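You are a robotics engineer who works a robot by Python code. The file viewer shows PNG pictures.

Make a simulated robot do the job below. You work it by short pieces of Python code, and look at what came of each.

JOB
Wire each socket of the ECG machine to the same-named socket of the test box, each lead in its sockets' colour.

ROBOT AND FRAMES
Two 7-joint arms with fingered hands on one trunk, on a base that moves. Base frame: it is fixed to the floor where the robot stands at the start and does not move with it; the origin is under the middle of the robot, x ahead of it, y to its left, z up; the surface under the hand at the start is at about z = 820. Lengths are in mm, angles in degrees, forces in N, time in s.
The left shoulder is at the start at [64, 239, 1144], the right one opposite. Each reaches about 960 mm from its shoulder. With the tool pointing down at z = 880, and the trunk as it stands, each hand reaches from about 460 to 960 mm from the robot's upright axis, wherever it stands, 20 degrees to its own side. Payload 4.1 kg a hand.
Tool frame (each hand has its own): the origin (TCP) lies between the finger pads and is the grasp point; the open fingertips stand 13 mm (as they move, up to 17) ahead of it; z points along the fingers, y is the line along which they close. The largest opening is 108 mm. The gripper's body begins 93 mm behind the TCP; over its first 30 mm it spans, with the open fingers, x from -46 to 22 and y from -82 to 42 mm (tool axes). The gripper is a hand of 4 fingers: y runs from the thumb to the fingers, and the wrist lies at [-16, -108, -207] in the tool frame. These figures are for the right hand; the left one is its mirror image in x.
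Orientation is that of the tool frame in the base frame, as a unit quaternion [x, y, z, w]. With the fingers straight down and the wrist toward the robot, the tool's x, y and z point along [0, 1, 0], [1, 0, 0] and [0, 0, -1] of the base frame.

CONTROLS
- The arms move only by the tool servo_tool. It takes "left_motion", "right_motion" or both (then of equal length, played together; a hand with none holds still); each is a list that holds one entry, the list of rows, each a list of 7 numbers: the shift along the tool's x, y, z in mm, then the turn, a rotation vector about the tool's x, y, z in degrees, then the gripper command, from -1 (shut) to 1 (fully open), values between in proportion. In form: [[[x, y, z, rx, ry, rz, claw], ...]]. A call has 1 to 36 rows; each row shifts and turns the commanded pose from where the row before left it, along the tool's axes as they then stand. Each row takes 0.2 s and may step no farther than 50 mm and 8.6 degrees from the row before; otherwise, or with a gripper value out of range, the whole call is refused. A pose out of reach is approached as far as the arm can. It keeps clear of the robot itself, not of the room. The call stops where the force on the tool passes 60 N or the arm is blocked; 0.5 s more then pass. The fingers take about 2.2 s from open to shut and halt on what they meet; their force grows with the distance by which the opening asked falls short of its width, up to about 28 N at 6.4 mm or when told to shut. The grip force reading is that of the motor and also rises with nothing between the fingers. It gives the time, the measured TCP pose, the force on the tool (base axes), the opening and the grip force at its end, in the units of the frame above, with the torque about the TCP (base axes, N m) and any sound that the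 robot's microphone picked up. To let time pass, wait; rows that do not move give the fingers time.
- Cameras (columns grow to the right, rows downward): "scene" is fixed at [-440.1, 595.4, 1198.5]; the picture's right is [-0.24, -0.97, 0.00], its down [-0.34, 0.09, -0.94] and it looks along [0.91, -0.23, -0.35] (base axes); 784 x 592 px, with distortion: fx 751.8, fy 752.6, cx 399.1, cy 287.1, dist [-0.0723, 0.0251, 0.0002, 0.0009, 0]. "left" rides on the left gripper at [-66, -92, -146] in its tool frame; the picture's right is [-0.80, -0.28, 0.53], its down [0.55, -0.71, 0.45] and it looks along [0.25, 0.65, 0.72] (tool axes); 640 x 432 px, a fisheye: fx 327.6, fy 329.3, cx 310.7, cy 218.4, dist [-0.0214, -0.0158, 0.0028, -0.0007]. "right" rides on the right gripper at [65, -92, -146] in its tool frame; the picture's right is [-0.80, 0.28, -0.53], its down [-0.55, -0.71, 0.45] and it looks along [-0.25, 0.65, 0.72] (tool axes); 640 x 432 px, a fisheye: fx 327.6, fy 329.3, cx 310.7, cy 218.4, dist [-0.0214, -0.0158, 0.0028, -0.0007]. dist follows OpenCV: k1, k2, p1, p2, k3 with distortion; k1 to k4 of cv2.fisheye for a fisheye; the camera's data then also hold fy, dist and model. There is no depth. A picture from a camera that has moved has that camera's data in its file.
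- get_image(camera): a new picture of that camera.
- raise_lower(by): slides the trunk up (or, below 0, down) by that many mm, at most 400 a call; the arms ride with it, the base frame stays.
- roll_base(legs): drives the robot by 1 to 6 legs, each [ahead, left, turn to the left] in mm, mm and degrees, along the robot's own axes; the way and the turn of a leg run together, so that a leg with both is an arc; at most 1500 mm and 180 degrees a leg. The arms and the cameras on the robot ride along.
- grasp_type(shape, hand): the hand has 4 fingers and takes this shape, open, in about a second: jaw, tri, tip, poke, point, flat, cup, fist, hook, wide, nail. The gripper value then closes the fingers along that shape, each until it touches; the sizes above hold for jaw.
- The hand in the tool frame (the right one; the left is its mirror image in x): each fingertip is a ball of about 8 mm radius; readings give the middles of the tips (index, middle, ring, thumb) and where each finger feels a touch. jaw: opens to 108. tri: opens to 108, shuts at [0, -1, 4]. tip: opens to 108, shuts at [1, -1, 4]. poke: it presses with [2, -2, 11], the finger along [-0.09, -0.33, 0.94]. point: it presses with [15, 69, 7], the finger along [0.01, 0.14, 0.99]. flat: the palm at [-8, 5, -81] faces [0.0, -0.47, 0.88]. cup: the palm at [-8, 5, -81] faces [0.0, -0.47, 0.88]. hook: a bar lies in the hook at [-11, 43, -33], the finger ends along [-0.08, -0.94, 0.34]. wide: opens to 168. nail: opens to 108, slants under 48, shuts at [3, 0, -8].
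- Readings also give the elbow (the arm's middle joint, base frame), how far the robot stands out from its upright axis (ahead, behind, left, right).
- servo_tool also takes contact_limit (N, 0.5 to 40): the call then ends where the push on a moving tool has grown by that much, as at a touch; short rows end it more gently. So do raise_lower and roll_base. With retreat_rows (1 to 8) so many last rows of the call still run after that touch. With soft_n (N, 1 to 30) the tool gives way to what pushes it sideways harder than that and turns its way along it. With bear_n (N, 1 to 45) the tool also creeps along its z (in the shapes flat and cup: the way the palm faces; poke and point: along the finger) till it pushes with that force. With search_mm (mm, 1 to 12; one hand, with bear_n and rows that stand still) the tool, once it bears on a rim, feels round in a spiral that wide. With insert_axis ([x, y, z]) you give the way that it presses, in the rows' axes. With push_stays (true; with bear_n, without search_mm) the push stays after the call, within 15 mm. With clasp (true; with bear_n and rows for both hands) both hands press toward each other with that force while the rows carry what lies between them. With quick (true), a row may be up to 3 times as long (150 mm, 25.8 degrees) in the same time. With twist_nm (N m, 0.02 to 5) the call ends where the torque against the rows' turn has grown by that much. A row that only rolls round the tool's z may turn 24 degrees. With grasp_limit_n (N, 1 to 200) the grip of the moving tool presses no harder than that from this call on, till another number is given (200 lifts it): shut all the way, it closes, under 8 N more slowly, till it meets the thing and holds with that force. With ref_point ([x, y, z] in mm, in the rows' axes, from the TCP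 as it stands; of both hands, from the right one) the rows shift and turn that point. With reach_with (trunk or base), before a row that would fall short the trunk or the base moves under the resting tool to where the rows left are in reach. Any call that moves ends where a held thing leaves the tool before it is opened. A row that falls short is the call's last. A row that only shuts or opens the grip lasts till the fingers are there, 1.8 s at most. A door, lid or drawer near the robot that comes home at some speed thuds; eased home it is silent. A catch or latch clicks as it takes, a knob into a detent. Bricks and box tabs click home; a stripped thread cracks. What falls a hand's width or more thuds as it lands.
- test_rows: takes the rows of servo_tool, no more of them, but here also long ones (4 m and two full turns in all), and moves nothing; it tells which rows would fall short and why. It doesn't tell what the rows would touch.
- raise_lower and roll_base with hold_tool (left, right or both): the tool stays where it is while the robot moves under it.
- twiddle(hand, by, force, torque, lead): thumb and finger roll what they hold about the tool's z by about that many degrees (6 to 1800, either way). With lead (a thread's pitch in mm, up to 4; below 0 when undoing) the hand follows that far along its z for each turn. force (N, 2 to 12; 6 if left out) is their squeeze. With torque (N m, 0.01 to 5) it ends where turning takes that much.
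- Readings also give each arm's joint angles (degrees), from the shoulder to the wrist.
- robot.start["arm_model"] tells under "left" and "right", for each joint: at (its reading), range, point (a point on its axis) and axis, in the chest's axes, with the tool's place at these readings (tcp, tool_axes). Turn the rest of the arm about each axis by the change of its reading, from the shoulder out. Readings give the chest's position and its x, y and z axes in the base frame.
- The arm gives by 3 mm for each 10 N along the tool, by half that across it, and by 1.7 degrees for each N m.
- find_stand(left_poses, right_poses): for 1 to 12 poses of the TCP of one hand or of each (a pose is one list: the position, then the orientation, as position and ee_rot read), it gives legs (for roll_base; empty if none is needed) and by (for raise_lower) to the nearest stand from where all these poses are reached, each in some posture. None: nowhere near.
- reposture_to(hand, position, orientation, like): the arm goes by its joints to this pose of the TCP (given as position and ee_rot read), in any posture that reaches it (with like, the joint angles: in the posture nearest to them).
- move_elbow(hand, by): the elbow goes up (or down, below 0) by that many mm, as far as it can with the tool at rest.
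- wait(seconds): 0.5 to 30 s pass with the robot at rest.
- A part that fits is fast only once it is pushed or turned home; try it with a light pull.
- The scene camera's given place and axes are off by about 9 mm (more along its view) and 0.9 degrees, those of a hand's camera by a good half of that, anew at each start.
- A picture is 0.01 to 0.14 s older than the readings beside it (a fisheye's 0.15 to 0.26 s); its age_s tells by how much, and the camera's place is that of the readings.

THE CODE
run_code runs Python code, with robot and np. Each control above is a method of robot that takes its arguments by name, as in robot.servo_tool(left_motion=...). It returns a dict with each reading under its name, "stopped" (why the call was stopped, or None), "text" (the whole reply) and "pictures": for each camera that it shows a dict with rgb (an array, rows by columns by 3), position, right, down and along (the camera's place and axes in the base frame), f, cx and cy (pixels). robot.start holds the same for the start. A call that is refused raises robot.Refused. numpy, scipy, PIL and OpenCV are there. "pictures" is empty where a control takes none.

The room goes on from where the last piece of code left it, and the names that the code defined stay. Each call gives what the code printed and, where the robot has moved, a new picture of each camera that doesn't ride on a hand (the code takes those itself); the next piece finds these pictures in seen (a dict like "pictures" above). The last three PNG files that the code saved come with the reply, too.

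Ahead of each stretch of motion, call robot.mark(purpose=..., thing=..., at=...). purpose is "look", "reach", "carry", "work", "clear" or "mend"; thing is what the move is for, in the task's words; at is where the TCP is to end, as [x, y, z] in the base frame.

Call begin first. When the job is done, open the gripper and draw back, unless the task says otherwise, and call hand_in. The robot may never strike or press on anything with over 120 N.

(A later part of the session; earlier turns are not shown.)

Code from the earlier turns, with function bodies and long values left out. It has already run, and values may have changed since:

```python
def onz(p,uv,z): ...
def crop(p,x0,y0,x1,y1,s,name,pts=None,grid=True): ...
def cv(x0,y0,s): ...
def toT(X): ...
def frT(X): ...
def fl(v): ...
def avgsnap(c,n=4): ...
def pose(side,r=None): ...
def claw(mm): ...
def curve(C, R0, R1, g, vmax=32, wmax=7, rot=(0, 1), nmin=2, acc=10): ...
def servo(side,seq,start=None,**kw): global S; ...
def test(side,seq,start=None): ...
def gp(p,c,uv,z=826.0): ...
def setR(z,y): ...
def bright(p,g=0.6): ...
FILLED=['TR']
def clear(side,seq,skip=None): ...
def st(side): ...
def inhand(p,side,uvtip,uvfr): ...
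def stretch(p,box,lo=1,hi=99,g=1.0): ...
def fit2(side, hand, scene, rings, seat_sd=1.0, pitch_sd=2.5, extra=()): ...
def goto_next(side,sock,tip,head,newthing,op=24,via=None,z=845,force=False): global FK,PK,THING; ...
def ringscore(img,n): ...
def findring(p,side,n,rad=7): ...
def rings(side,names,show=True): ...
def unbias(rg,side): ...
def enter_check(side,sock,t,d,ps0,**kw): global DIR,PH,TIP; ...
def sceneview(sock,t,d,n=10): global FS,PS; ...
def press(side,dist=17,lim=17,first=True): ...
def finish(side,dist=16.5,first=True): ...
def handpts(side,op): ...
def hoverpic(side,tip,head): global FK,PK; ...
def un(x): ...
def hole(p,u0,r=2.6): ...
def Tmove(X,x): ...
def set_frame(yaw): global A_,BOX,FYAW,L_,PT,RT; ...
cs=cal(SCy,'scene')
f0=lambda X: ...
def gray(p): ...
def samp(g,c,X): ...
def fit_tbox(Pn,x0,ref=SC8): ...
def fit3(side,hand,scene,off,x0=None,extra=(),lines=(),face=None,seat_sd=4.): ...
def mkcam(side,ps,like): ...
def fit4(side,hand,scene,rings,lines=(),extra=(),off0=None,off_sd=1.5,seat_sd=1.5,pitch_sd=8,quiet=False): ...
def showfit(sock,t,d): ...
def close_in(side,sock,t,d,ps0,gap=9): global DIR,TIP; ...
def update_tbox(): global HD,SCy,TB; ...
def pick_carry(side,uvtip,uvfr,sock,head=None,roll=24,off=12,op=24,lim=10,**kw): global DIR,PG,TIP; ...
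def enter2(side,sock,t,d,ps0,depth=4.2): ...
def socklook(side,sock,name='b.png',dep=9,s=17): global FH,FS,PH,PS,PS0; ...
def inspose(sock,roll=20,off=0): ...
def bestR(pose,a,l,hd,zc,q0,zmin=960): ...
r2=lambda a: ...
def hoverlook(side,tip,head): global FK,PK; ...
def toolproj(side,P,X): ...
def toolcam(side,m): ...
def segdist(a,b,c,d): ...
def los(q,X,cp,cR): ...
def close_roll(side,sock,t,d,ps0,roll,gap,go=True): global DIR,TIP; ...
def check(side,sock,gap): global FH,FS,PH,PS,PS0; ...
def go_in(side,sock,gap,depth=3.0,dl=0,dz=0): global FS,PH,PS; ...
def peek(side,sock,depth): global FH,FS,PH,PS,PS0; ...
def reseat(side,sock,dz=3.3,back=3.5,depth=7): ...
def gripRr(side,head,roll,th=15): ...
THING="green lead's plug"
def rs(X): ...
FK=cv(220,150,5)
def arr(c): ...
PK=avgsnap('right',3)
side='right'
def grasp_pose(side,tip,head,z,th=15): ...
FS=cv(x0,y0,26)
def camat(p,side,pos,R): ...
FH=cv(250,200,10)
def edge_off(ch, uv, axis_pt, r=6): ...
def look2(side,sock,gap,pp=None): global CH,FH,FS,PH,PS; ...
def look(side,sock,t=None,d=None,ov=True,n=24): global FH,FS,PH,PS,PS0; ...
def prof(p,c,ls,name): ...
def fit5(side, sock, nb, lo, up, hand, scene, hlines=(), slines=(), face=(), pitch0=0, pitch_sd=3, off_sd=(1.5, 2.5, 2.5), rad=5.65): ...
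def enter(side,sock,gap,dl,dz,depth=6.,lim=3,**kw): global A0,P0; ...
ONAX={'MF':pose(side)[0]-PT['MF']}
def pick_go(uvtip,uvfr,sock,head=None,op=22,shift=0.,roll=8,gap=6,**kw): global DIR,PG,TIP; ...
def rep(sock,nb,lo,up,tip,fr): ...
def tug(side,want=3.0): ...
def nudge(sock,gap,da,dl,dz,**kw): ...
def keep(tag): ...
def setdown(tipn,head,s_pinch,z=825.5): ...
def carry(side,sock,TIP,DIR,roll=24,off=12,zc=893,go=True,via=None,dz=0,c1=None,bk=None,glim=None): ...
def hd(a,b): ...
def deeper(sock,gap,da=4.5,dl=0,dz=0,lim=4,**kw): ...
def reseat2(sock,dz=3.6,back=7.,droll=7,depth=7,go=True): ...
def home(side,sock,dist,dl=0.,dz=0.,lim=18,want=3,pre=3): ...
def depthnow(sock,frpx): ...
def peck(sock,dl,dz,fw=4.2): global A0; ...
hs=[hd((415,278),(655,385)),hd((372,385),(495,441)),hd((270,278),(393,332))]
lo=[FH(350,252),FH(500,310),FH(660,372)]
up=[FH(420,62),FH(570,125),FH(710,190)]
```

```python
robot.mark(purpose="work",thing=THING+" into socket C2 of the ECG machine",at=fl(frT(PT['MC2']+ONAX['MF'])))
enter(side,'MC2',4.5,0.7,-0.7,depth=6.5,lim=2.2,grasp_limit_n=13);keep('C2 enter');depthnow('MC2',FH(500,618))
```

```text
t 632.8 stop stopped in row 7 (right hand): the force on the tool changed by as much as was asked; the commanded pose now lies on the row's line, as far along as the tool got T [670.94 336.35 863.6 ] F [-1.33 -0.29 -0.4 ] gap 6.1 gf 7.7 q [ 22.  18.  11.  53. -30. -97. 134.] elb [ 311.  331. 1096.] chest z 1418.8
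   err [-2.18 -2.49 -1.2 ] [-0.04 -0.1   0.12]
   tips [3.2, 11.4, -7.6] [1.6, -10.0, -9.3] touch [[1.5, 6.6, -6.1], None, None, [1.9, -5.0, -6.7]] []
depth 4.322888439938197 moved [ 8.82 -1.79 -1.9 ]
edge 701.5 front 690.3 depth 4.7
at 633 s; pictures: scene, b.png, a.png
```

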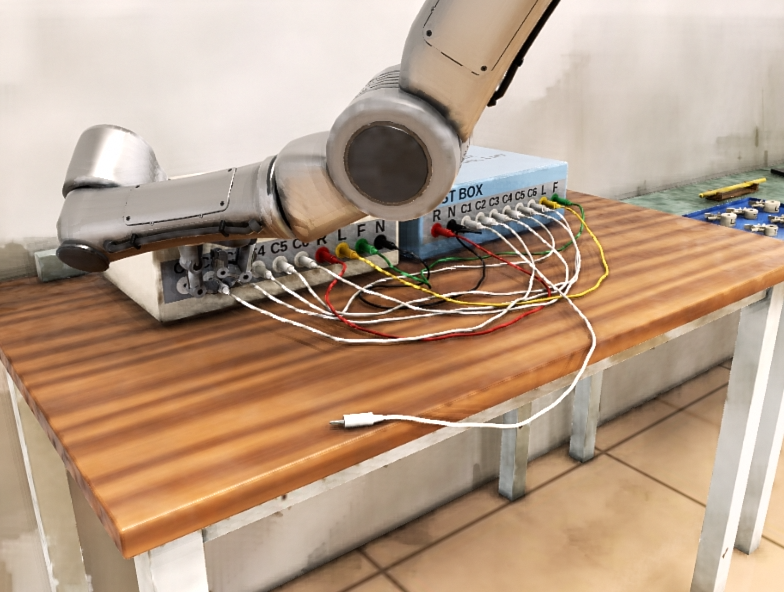

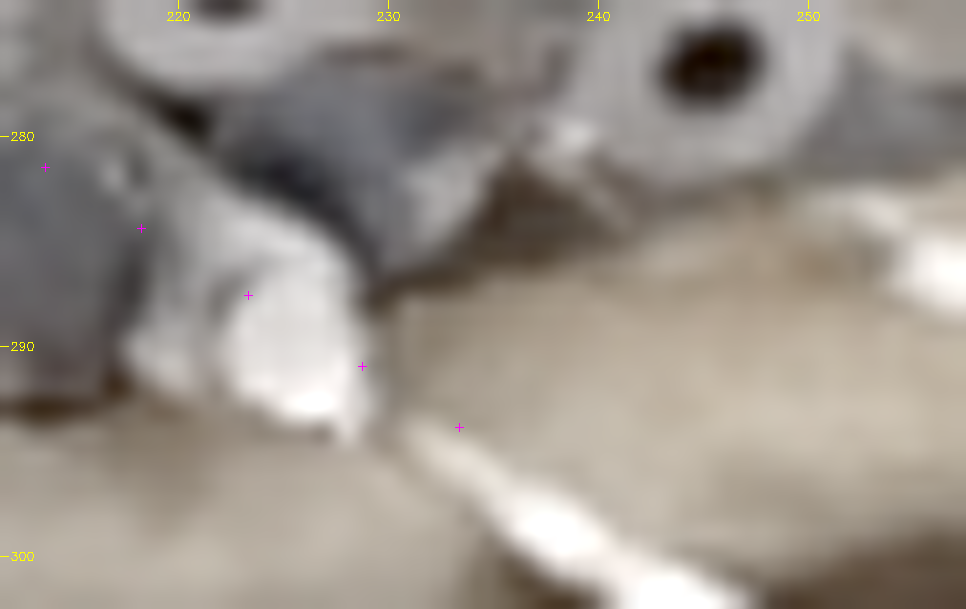

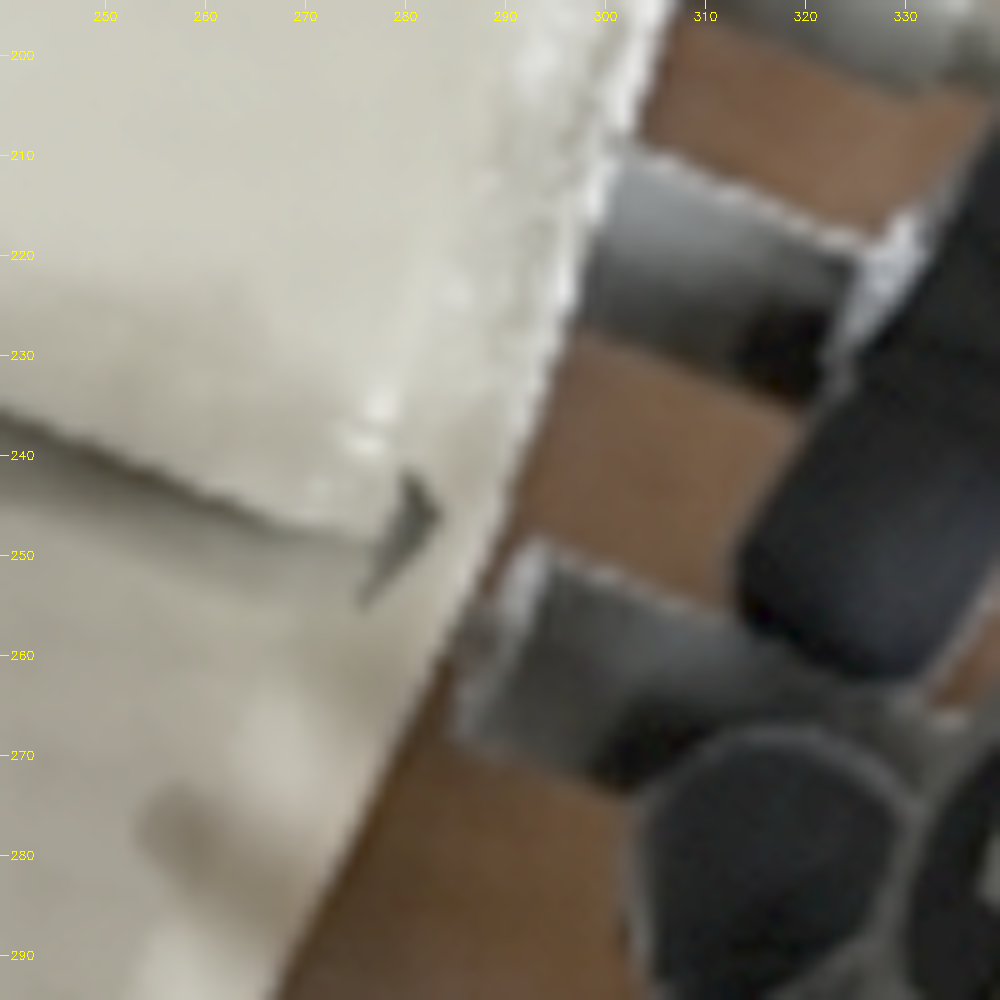

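```python
ok=home(side,'MC2',17.5,dl=1.2,dz=0.4,pre=3);print(ok)
```

```text
t 635.7 stop None T [683.45 336.98 865.4 ] F [-11.4   -1.34   3.5 ] gap 4.7 gf 20.1 q [ 25.  19.  10.  48. -29. -95. 135.] elb [ 322.  340. 1110.] chest z 1420.0
   err [-4.99 -0.56  1.4 ] [-0.1   0.01 -0.13]
   tips [2.5, 10.1, -7.8] [1.6, -10.0, -9.3] touch [[1.0, 6.0, -3.9], None, None, [0.2, -3.9, -3.4]] ['heard: snap']
t 637.0 stop None T [682.64 338.86 865.2 ] F [4.87 0.16 1.8 ] gap 4.4 gf 19.8 q [ 24.  18.  11.  50. -30. -96. 134.] elb [ 316.  336. 1104.] chest z 1419.5
   err [ 7.91  1.88 -0.2 ] [ 0.26 -0.3   0.19]
   tips [2.5, 10.1, -7.8] [1.6, -10.0, -9.3] touch [[1.2, 6.1, -4.9], None, None, [-0.1, -4.1, -3.7]] []
   mean [4.87 0.79 1.55]
moved 0.8121922888437894
True
at 637 s; pictures: scene, a.png, b.png
```

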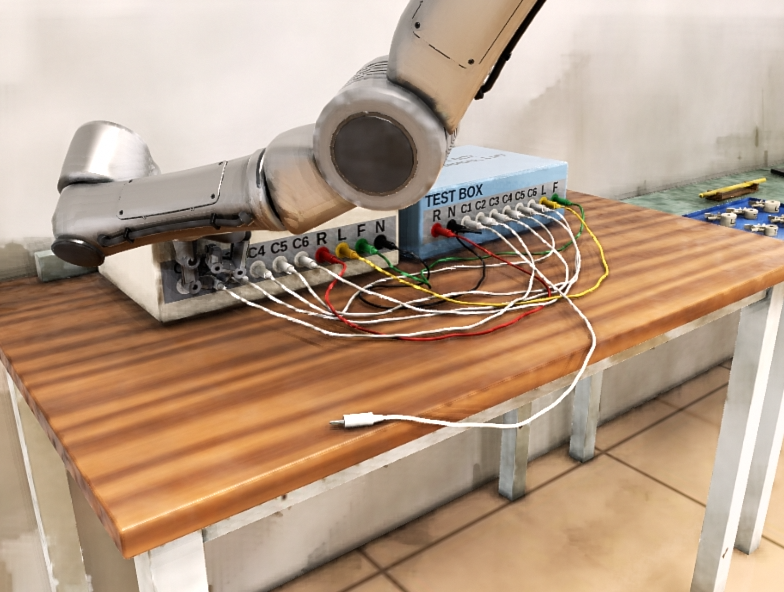

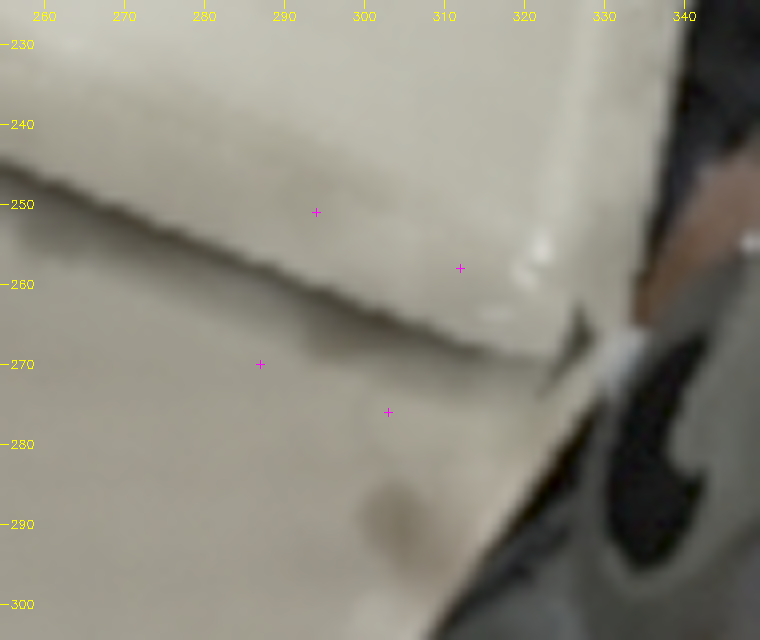

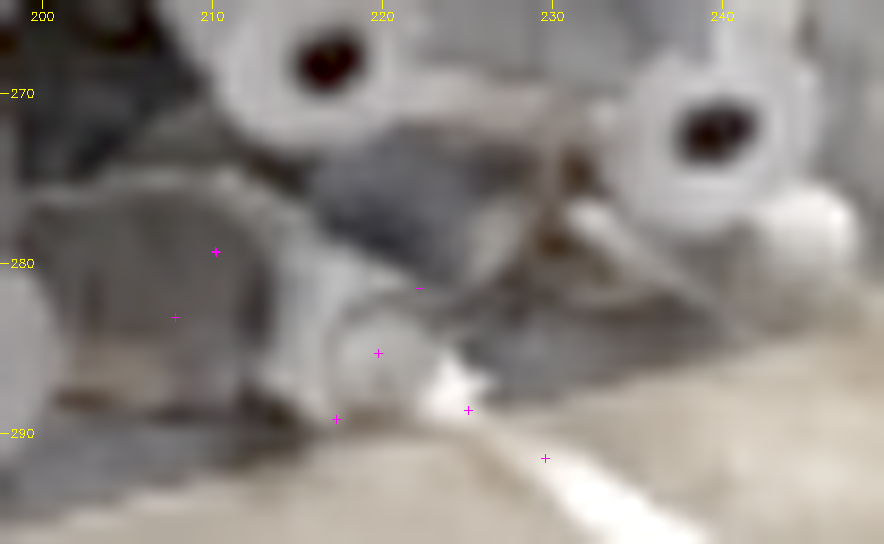

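```python
SCx=avgsnap('scene',12)
crop(bright(SCx,.8),315,395,415,450,10,'b.png');F_=cv(315,395,10)
p0,R0=pose(side)
print(test(side,[(p0+[-25,0,0],R0,-1.),(p0+[-25,34,0],R0,-1.),(p0+[0,34,0],R0,-1.),(p0+[12,34,-3],R0,-1.)]))
print([ (j['range']) for j in robot.start['arm_model']['right']['joints']] if 'joints' in robot.start['arm_model']['right'] else robot.start['arm_model']['right'].keys())
for uv in [(330.5,422),(343.5,420.7),(372,419)]:print(toT(onz(cs,np.array(uv,float),825.6)[0]))
```

```text
every row is in reach
right fingertips at the last pose, as now bent (base frame): [[489.0, 609.0, 870.0], [458.0, 618.0, 917.0], [438.0, 614.0, 920.0], [481.0, 627.0, 868.0]]
dict_keys(['at', 'range', 'point', 'axis', 'slides', 'tcp', 'tool_axes'])
[370.86 370.55 825.6 ]
[365.33 359.38 825.6 ]
[351.31 335.95 825.6 ]
at 637 s; pictures: scene, b.png
```

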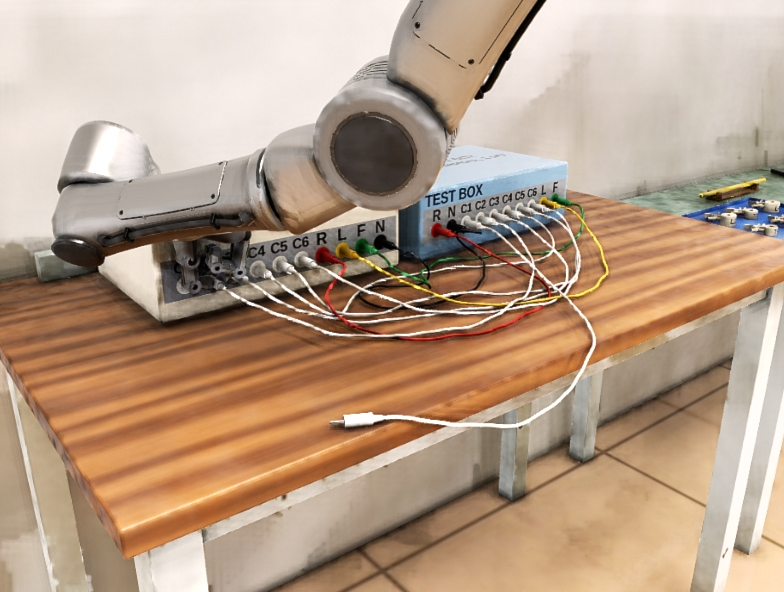

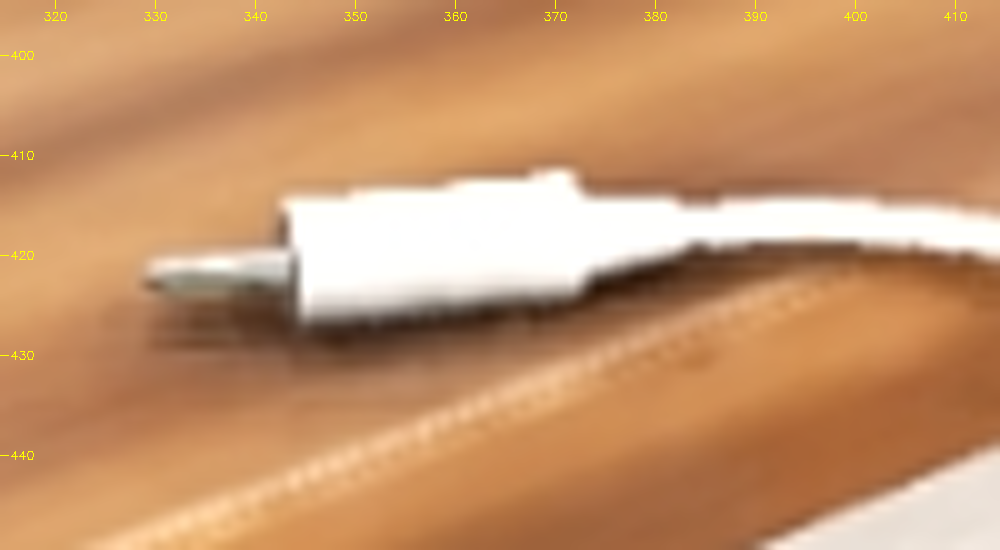

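```python
ok=goto_next(side,'MC2',[375,373,825.6],62,"white C1 lead's plug",via=[420,350,915],op=22)
crop(bright(PK,.7),150,150,450,400,3.5,'b.png');
```

```text
20 {'box': (np.float64(4.9), 'tIP1', 0), 'plug': (np.float64(5.7), 'itip', 0, 'MC3')} every row is in reach
t 638.5 stop None T [676.8  339.24 877.3 ] F [0.46 0.56 0.4 ] gap 23.4 gf 0.0 q [ 23.  18.  11.  54. -30. -98. 133.] elb [ 311.  334. 1101.] chest z 1419.5
   err [-3.39 -1.66 -1.26] [-0.16  0.28 -0.06]
t 642.6 stop None T [356.85 341.84 844.5 ] F [ 0.8   0.09 -0.5 ] gap 22.7 gf 0.1 q [-34.  15. -18. 114. -35. -68. 105.] elb [  22.   75. 1094.] chest z 1419.7
   err [-2.54 -1.81 -0.5 ] [-0.35  0.1  -0.16]
at 643 s; pictures: scene, a.png, b.png
```

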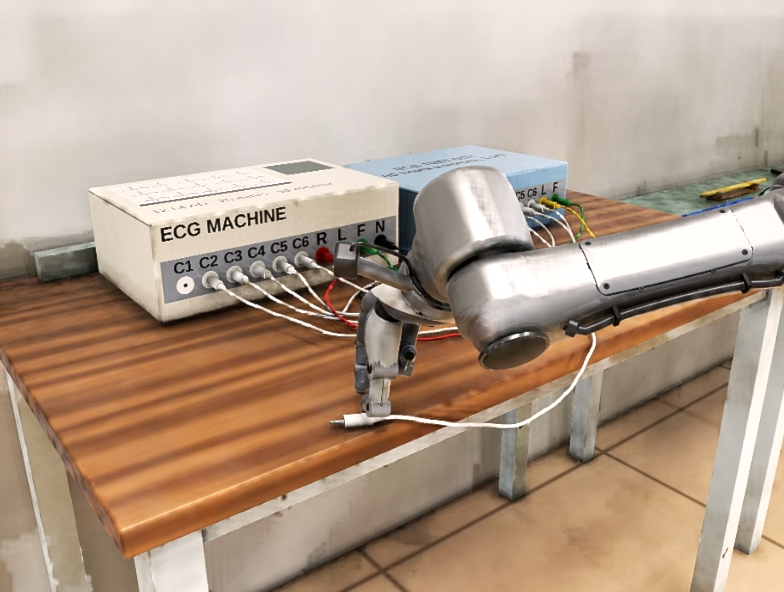

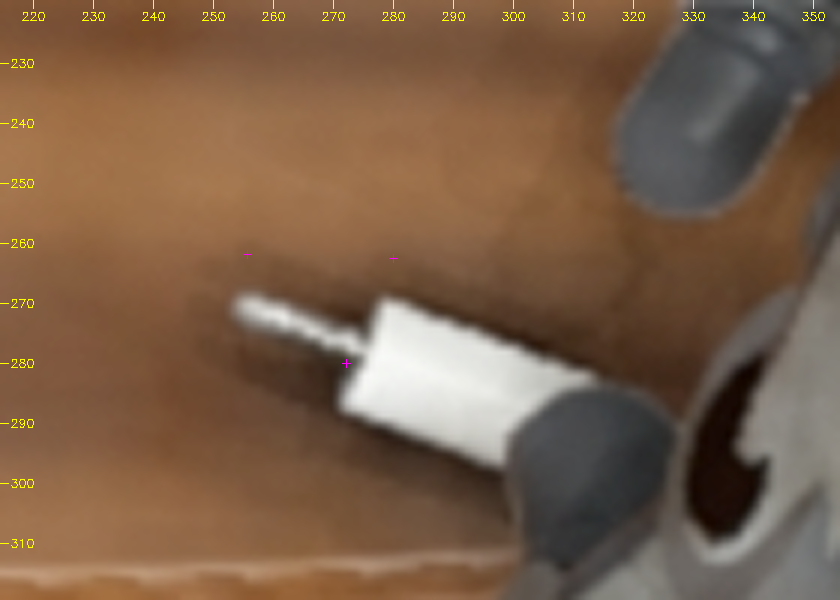

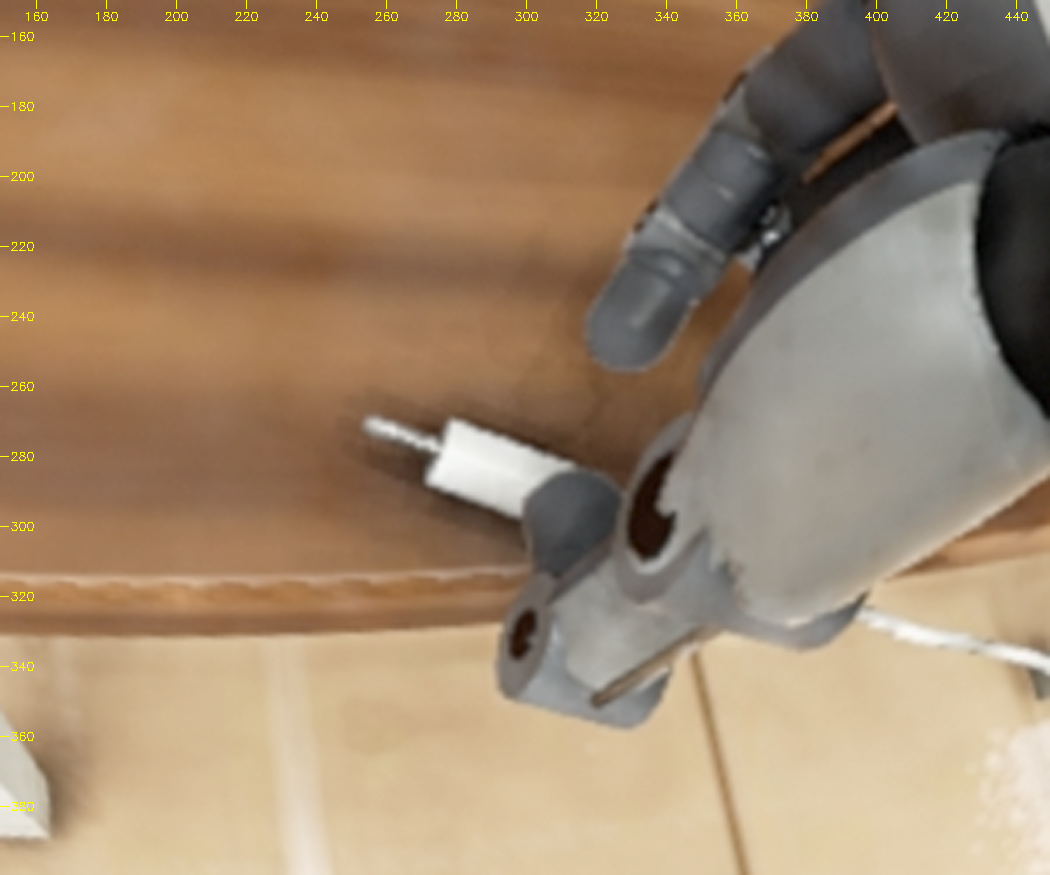

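```python
hs=[hd((382,297),(595,375)),hd((340,410),(500,468)),hd((234,303),(361,353))];print(hs,gp(PK,side,FK(300,565),819.3))
pick_go(FK(234,303),FK(361,353),'MC1',head=np.average(hs,weights=[2,2,1]),op=21,shift=-0.3,via=[575,400,888],c1=[420,385,900],glim=10,dz=0.5);keep('C1 check')
```

```text
[np.float64(66.32790914143459), np.float64(66.1876108454068), np.float64(65.3989643730345)] [343.19 370.   819.3 ]
[369.41 374.9  825.6 ] [363.61 362.24 825.6 ] 65.3989643730345
t 643.6 stop None T [356.06 344.26 820.9 ] F [ 0.77 -0.99 -0.1 ] gap 21.8 gf 0.0 q [-34.  17. -19. 110. -35. -63. 106.] elb [  30.   64. 1100.] chest z 1419.7
   err [ 0.24 -1.15 -0.6 ] [-0.08  0.12  0.27]
t 645.9 stop None T [354.92 342.9  819.7 ] F [-0.06 -0.63  2.7 ] gap 9.4 gf 5.9 q [-34.  16. -19. 110. -36. -62. 107.] elb [  28.   67. 1098.] chest z 1419.7
   tips [3.6, 12.0, -7.5] [1.6, -11.4, -9.2] touch [[0.4, 7.3, -4.4], None, None, [-0.1, -5.2, -6.1]] []
22 {'box': (np.float64(27.6), 'tIP1', 21), 'plug': (np.float64(8.7), 'iDIP', 21, 'MC2')} every row is in reach
t 651.0 stop None T [662.99 372.03 864.2 ] F [-1.03 -0.86  0.4 ] gap 6.0 gf 4.7 q [ 24.  16.   7.  51. -29. -98. 137.] elb [ 306.  349. 1100.] chest z 1420.6
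   err [ 1.34  1.5  -1.24] [-0.05  0.14  0.35]
   tips [3.0, 11.4, -7.6] [1.6, -11.4, -9.2] touch [[2.4, 6.1, -5.4], None, None, [2.5, -5.5, -6.0]] []
at 651 s; pictures: scene, c.png, b.png, a.png
```

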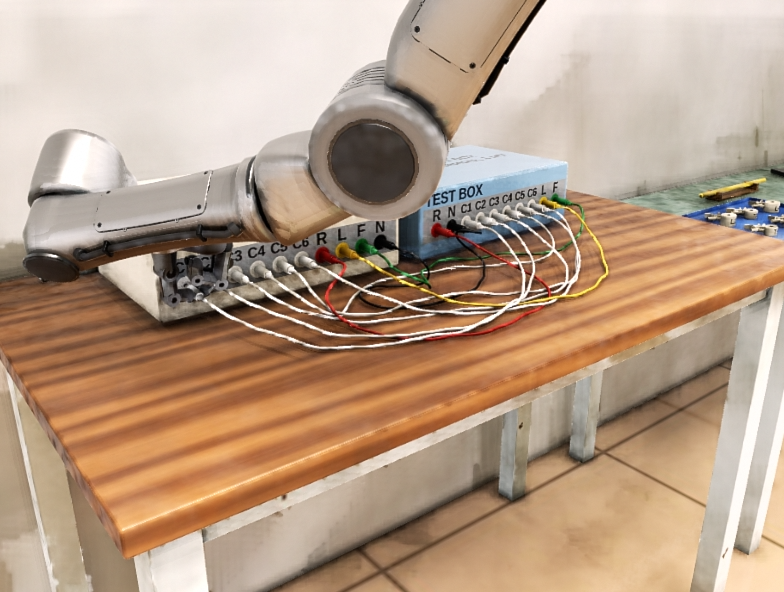

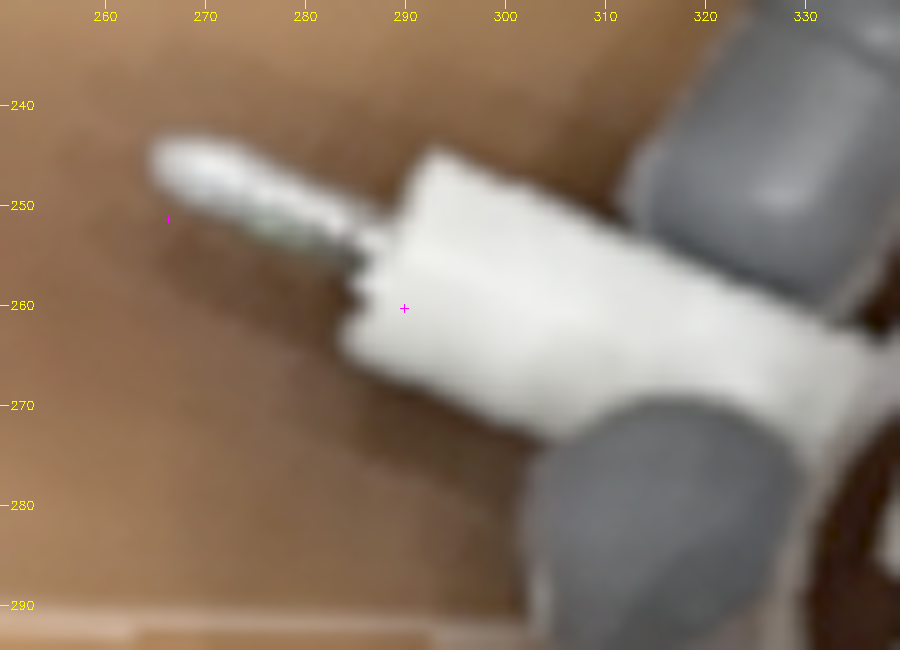

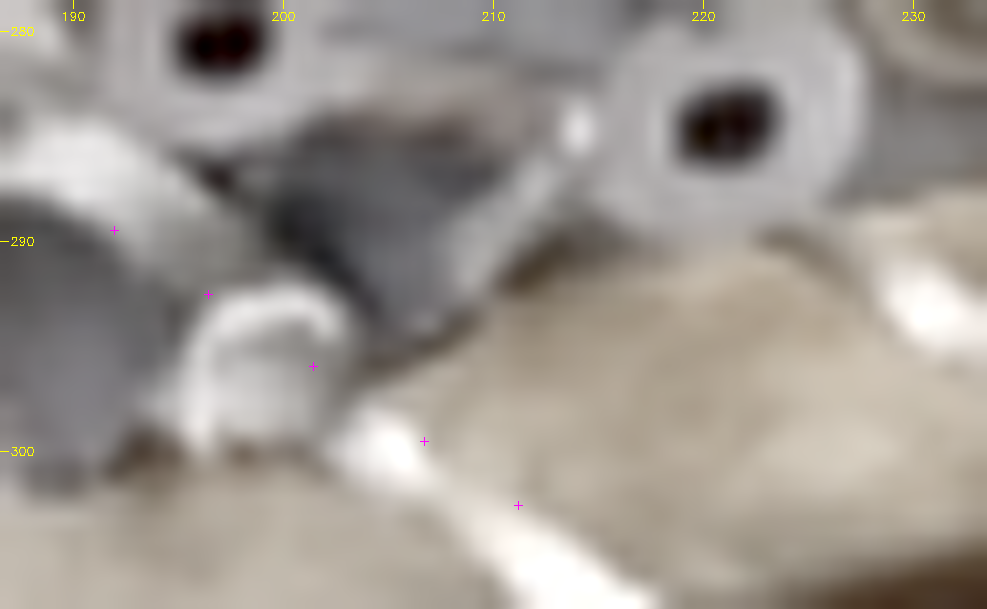

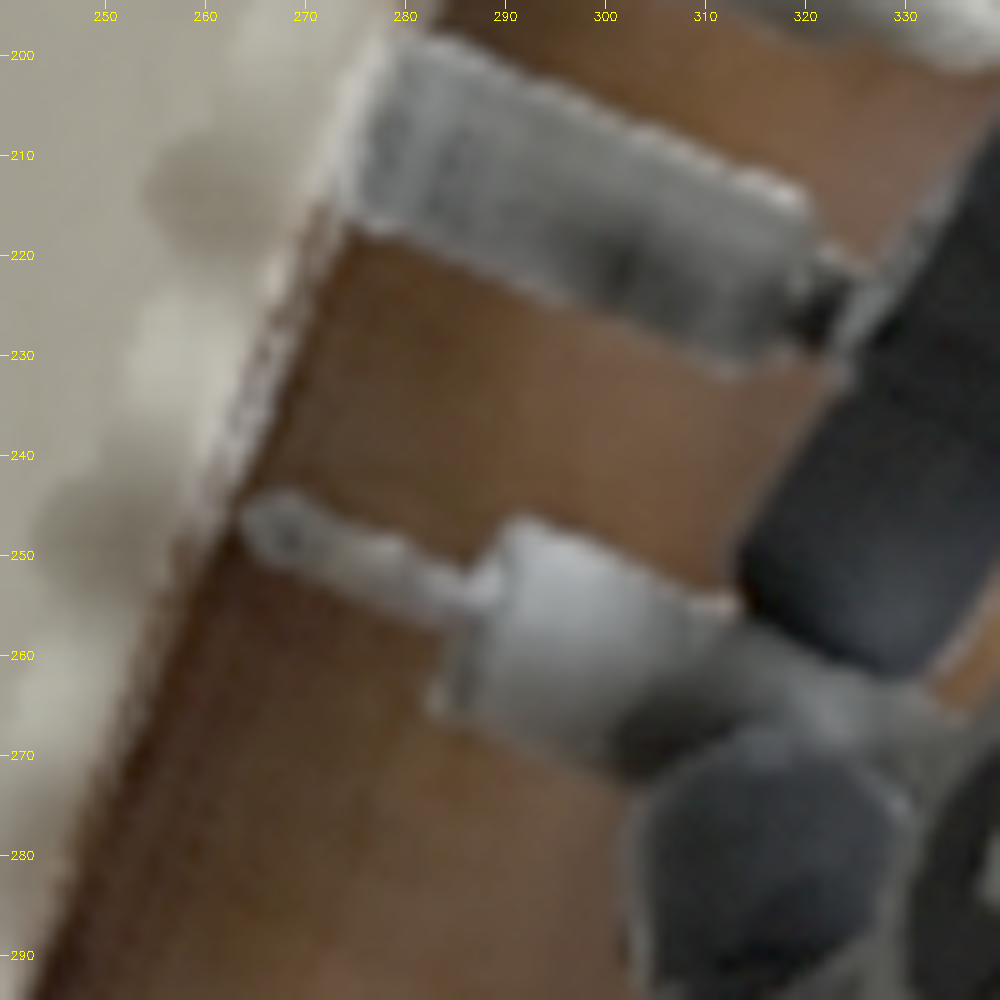

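```python
lo=[FH(390,238),FH(540,300),FH(690,362)];up=[FH(470,40),FH(620,112),FH(770,175)]
rep('MC1','MC2',lo,up,FH(241,518),FH(473,615))
t,d=fit5(side,'MC1','MC2',lo,up,[(0,FH(241,518),.6),(14.7,FH(473,615),.5)],[(42.5,FS(264,367),.8)],face=[FH(358,130)],pitch0=0,pitch_sd=2)
```

```text
nb [ 5.7   5.68  5.69 -7.75 -7.21 -7.2 ] centre -0.85 pin tip 0.71 front 0.81 dir [ 0.    0.75 -0.66] A 697.8 683.8 px [263.65 246.35] [286.85 256.05] TCP-socket [-36.54   0.98  -4.07]
socket - tip [2.23 0.55 1.65] yaw,pitch [-2.5  -0.66] cam off [-0.82  1.28  0.03] sd [0.53 1.65 1.63 2.26 1.93] 
res [-0.6 -0.7  0.4  0.7  0.1  0.2 -0.1  0.2 -0.5  0.5  0.   0.8 -0.5 -0.3] 
in tool (reading) [33.74  0.18  6.86] [ 0.96 -0.01  0.28]
at 651 s; pictures: none, as the robot has not moved
```

```python
robot.mark(purpose="work",thing=THING+" into socket C1 of the ECG machine",at=fl(frT(PT['MC1']+ONAX['MF'])))
enter(side,'MC1',2.0,0.5,0.8,depth=6.5,lim=2.2,grasp_limit_n=13);keep('C1 enter')
```

```text
t 652.4 stop stopped in row 5 (right hand): the force on the tool changed by as much as was asked; the commanded pose now lies on the row's line, as far along as the tool got T [665.99 372.14 865.8 ] F [-0.58  0.91 -0.1 ] gap 6.4 gf 7.8 q [ 25.  16.   7.  51. -29. -98. 137.] elb [ 308.  352. 1104.] chest z 1420.6
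   err [-5.51 -0.39  0.8 ] [0. 0. 0.]
   tips [3.4, 11.4, -8.2] [1.6, -11.4, -9.2] touch [[1.5, 5.9, -5.8], None, None, [2.5, -5.1, -7.4]] []
depth 0.9947407658695511 moved [2.99 0.11 1.6 ]
at 652 s; pictures: scene, b.png, a.png
```

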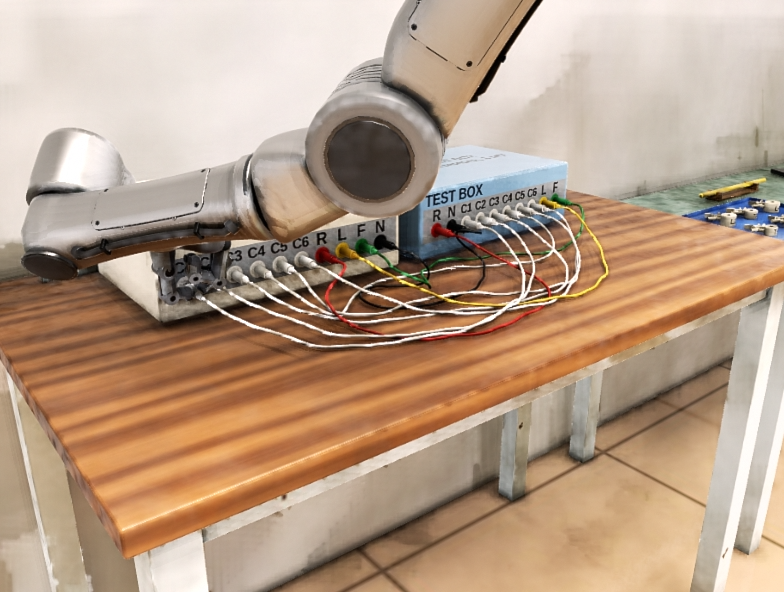

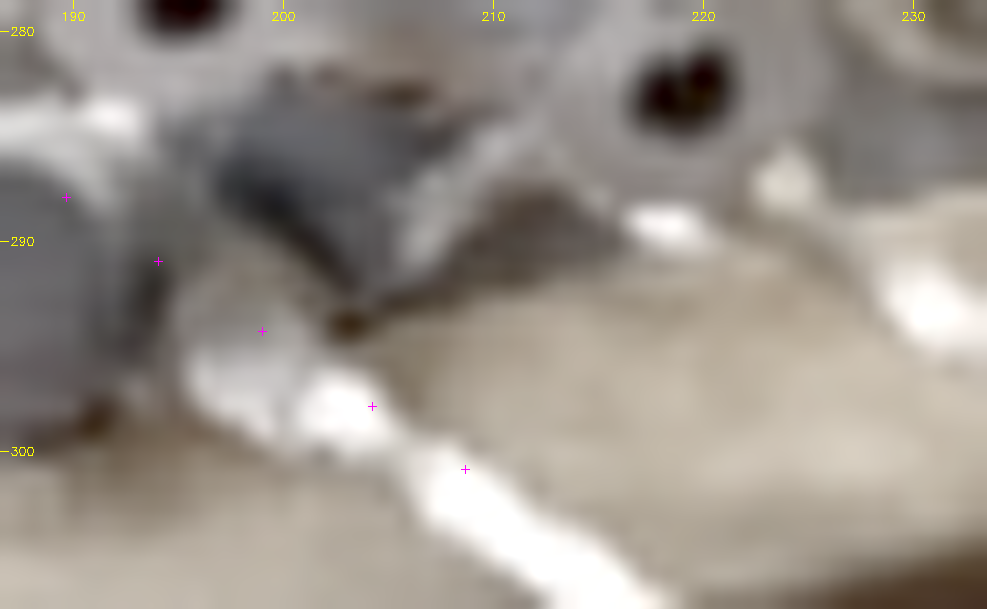

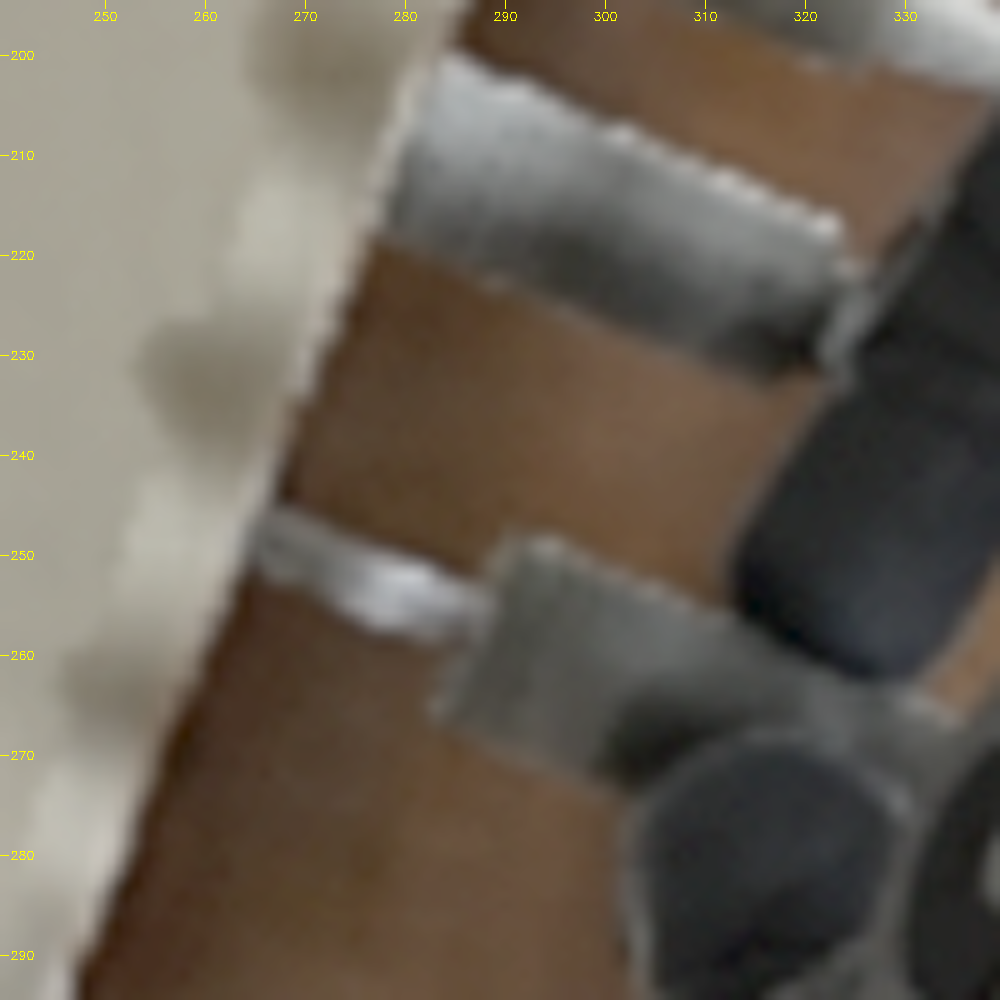

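```python
lo=[FH(400,255),FH(560,313),FH(720,372)];up=[FH(500,72),FH(650,137),FH(800,203)]
rep('MC1','MC2',lo,up,FH(265,543),FH(475,628))
t,d=fit5(side,'MC1','MC2',lo,up,[(1.5,FH(265,543),1.),(14.7,FH(475,628),.5)],[(42.5,FS(245,335),.9)],pitch0=-1.5,pitch_sd=2)
```

```text
nb [ 5.36  4.87  4.46 -7.77 -7.63 -7.45] centre -1.36 pin tip 1.03 front 0.99 dir [ 0.    0.76 -0.65] A 699.1 686.3 px [266.05 248.85] [287.05 257.35] TCP-socket [-33.55   1.09  -2.47]
socket - tip [-1.34  0.35  1.77] yaw,pitch [-2.   -1.72] cam off [ 0.03  0.94 -0.94] sd [1.46 1.88 1.75 2.68 1.96] 
res [-0.4 -0.4  0.2  0.2 -0.2  0.3 -0.1  0.   0.4 -0.4  0.7 -0.4 -0.1] 
in tool (reading) [33.84 -0.17  8.64] [ 0.96 -0.02  0.29]
at 652 s; pictures: none, as the robot has not moved
```

```python
peck('MC1',-0.8,0.5,fw=4.8)
```

```text
t 654.1 stop None T [669.33 370.79 865.9 ] F [-2.34 -0.61  0.1 ] gap 4.9 gf 9.9 q [ 25.  17.   7.  50. -29. -98. 137.] elb [ 314.  351. 1104.] chest z 1420.6
   err [-1.46 -0.55 -0.4 ] [0. 0. 0.]
   tips [3.6, 11.4, -7.4] [1.6, -11.4, -9.2] touch [[2.1, 6.1, -5.9], None, None, [1.4, -5.6, -5.6]] []
[ 3.34 -1.35  0.1 ] [-30.21  -0.26  -2.37]
at 654 s; pictures: scene, b.png, a.png
```

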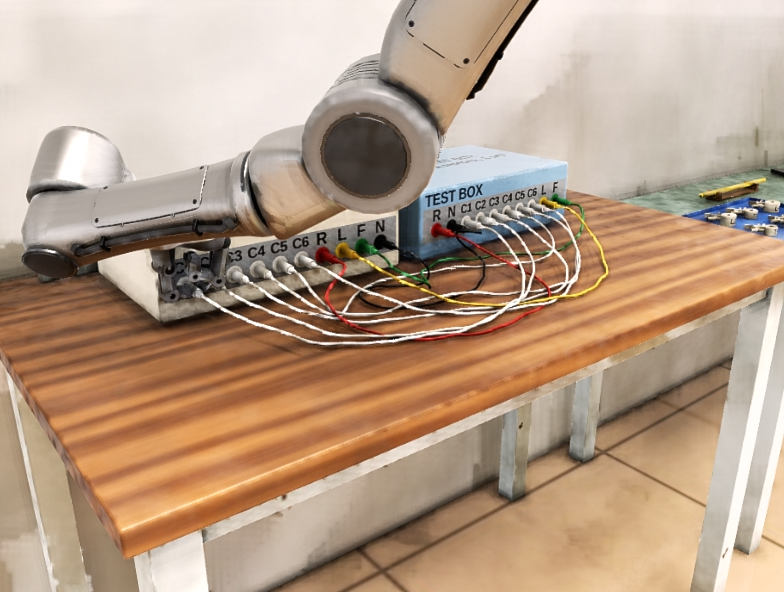

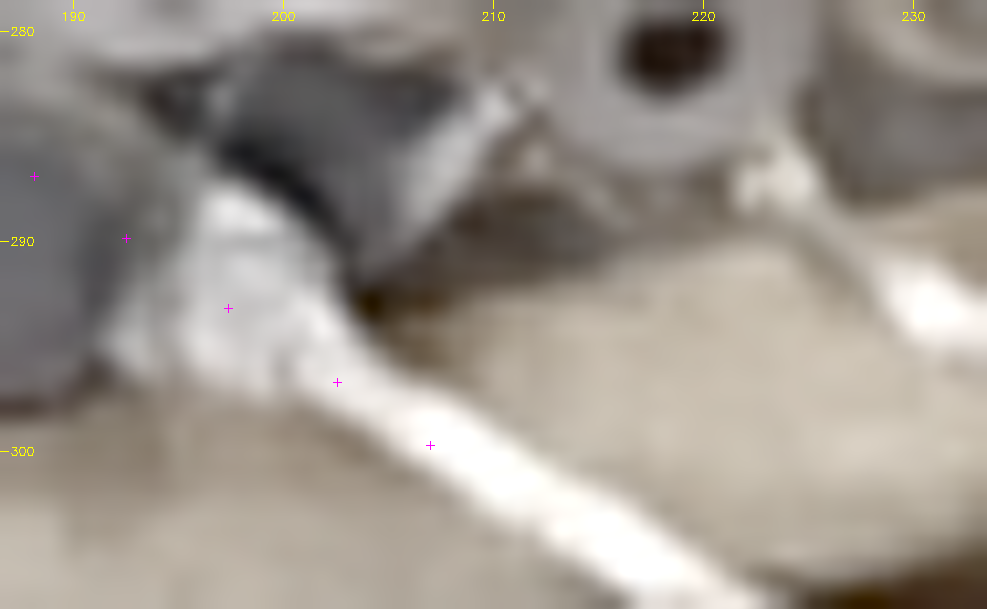

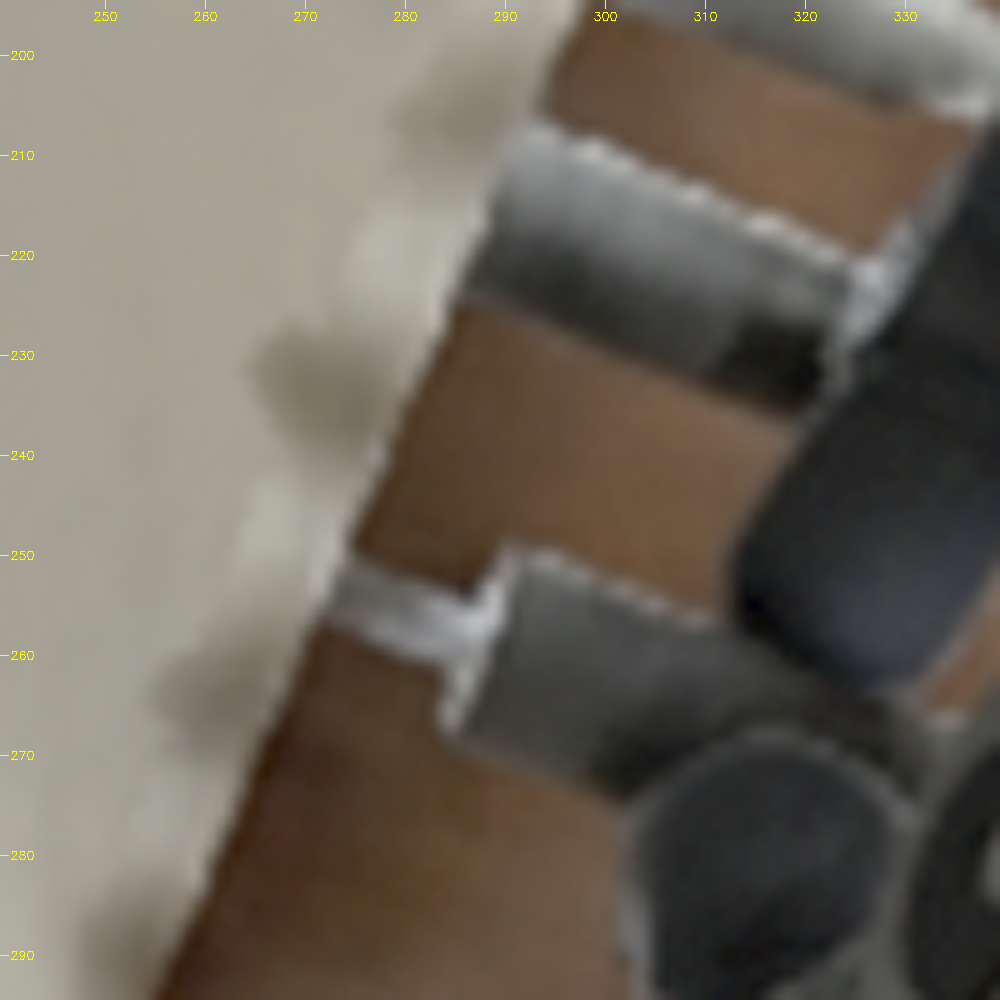

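```python
ok=home(side,'MC1',17,dl=0.2,dz=-0.8,pre=2);print(ok)
```

```text
t 656.8 stop None T [682.82 372.19 865.7 ] F [-18.52  -0.4    2.4 ] gap 5.5 gf 20.1 q [ 28.  18.   7.  44. -28. -95. 138.] elb [ 326.  359. 1119.] chest z 1419.0
   err [-3.5  1.2  0.6] [-0.09  0.03 -0.15]
   tips [3.1, 9.6, -7.9] [2.3, -10.5, -9.4] touch [[1.9, 6.9, -5.0], None, None, [0.9, -4.1, -4.6]] ['heard: snap']
t 658.1 stop None T [679.04 371.77 865.8 ] F [ 6.88  0.26 -1.2 ] gap 4.5 gf 19.6 q [ 26.  17.   8.  48. -29. -97. 137.] elb [ 316.  353. 1111.] chest z 1419.9
   err [ 9.26 -0.42  0.1 ] [ 0.13 -0.26  0.29]
   tips [3.1, 9.6, -7.9] [2.3, -10.5, -9.4] touch [[1.3, 5.8, -5.0], None, None, [0.9, -5.0, -3.9]] []
   mean [ 7.91 -0.05  1.02]
moved 3.785073647193258
True
at 658 s; pictures: scene, a.png, b.png
```

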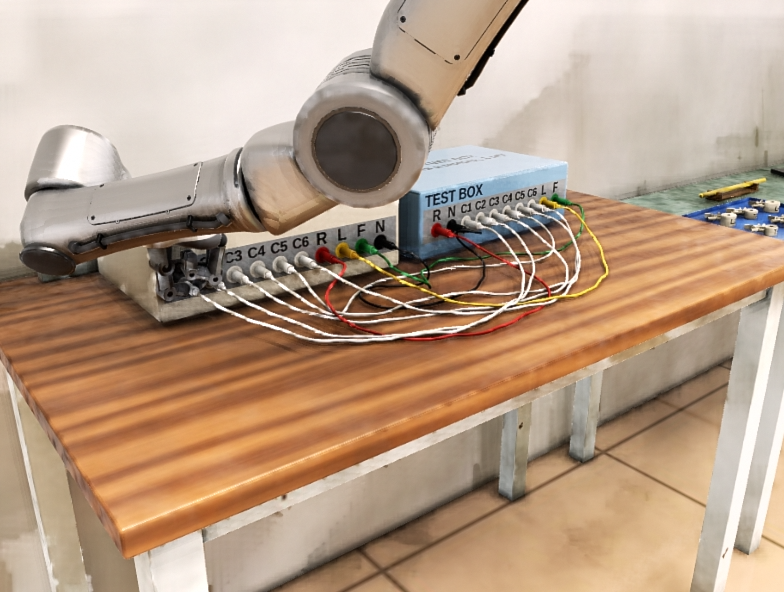

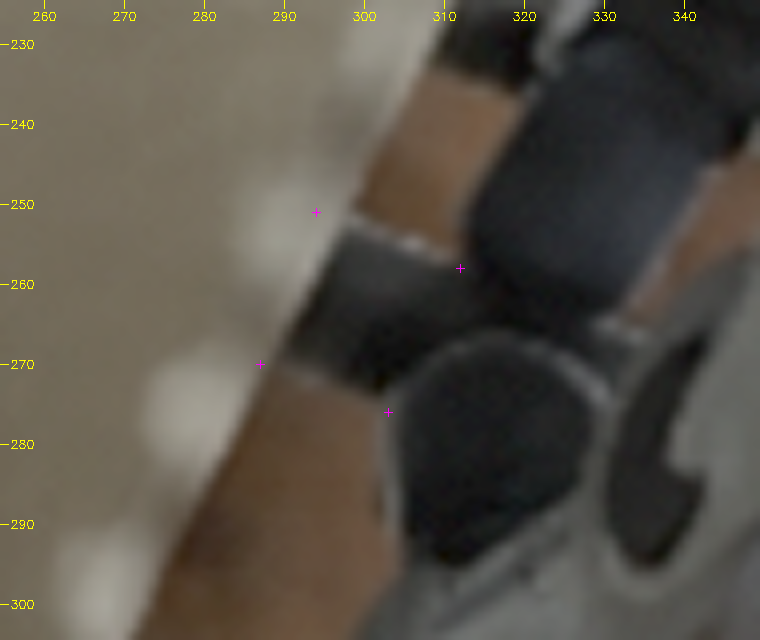

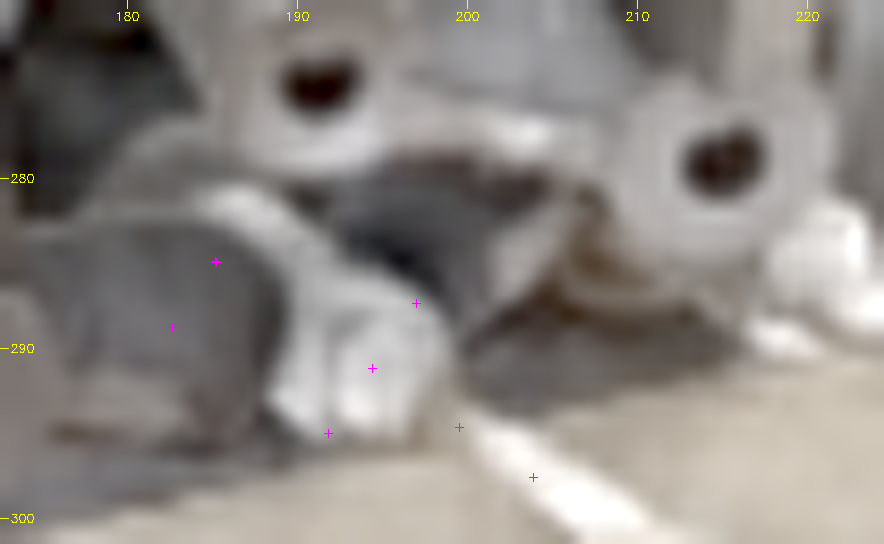

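```python
p0,R0=pose(side);u=-R0[:,2];a=p0+[2.5,0,0];g=claw(22)
seq=[(a,R0,g)]*3+[(a+u*5,R0,g),(a+u*14,R0,g)]
b=seq[-1][0];tgt=np.array([330,130,1090.]);Rt=gripRr(side,60,0)
cur=curve([b,b+u*45+[-30,0,15],[470,260,1060],tgt],R0,Rt,g,vmax=36,wmax=6,rot=(0.1,0.95),acc=12)
n=len(cur);cur=[(p,R,g if i<3 else min(1.,g+(1-g)*(i-2)/9)) for i,(p,R,_) in enumerate(cur)]
seq+=cur
cl=clear(side,seq,'MC1');tx=test(side,seq).split('\n')[0];print(len(seq),cl,tx)
if 'every row' in tx and cl['box'][0]>0:
    robot.mark(purpose="clear",thing=THING+" in socket C1; hands away from the leads",at=fl(frT(tgt)))
    servo(side,seq);st(side);FILLED.append('MC1')
    SF=avgsnap('scene',30);HF=avgsnap('right',6)
    crop(bright(SF,.8),150,170,630,370,3,'b.png',grid=False)
    crop(bright(HF,.8),0,0,640,432,2,'a.png',grid=False)
```

```text
22 {'box': (np.float64(8.2), 'tIP1', 2), 'plug': (np.float64(5.0), 'itip', 0, 'MC2')} right hand would fall short: row 17, 18, 19, 20, 21, 22 (row 17: joint 4 at its end (1 is at the shoulder); short by 5.0 mm and 1.0 degrees; another posture of the arm reaches the last pose; with reach_with the robot looks for a place from which the rows are in reach)
at 658 s; pictures: scene
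```

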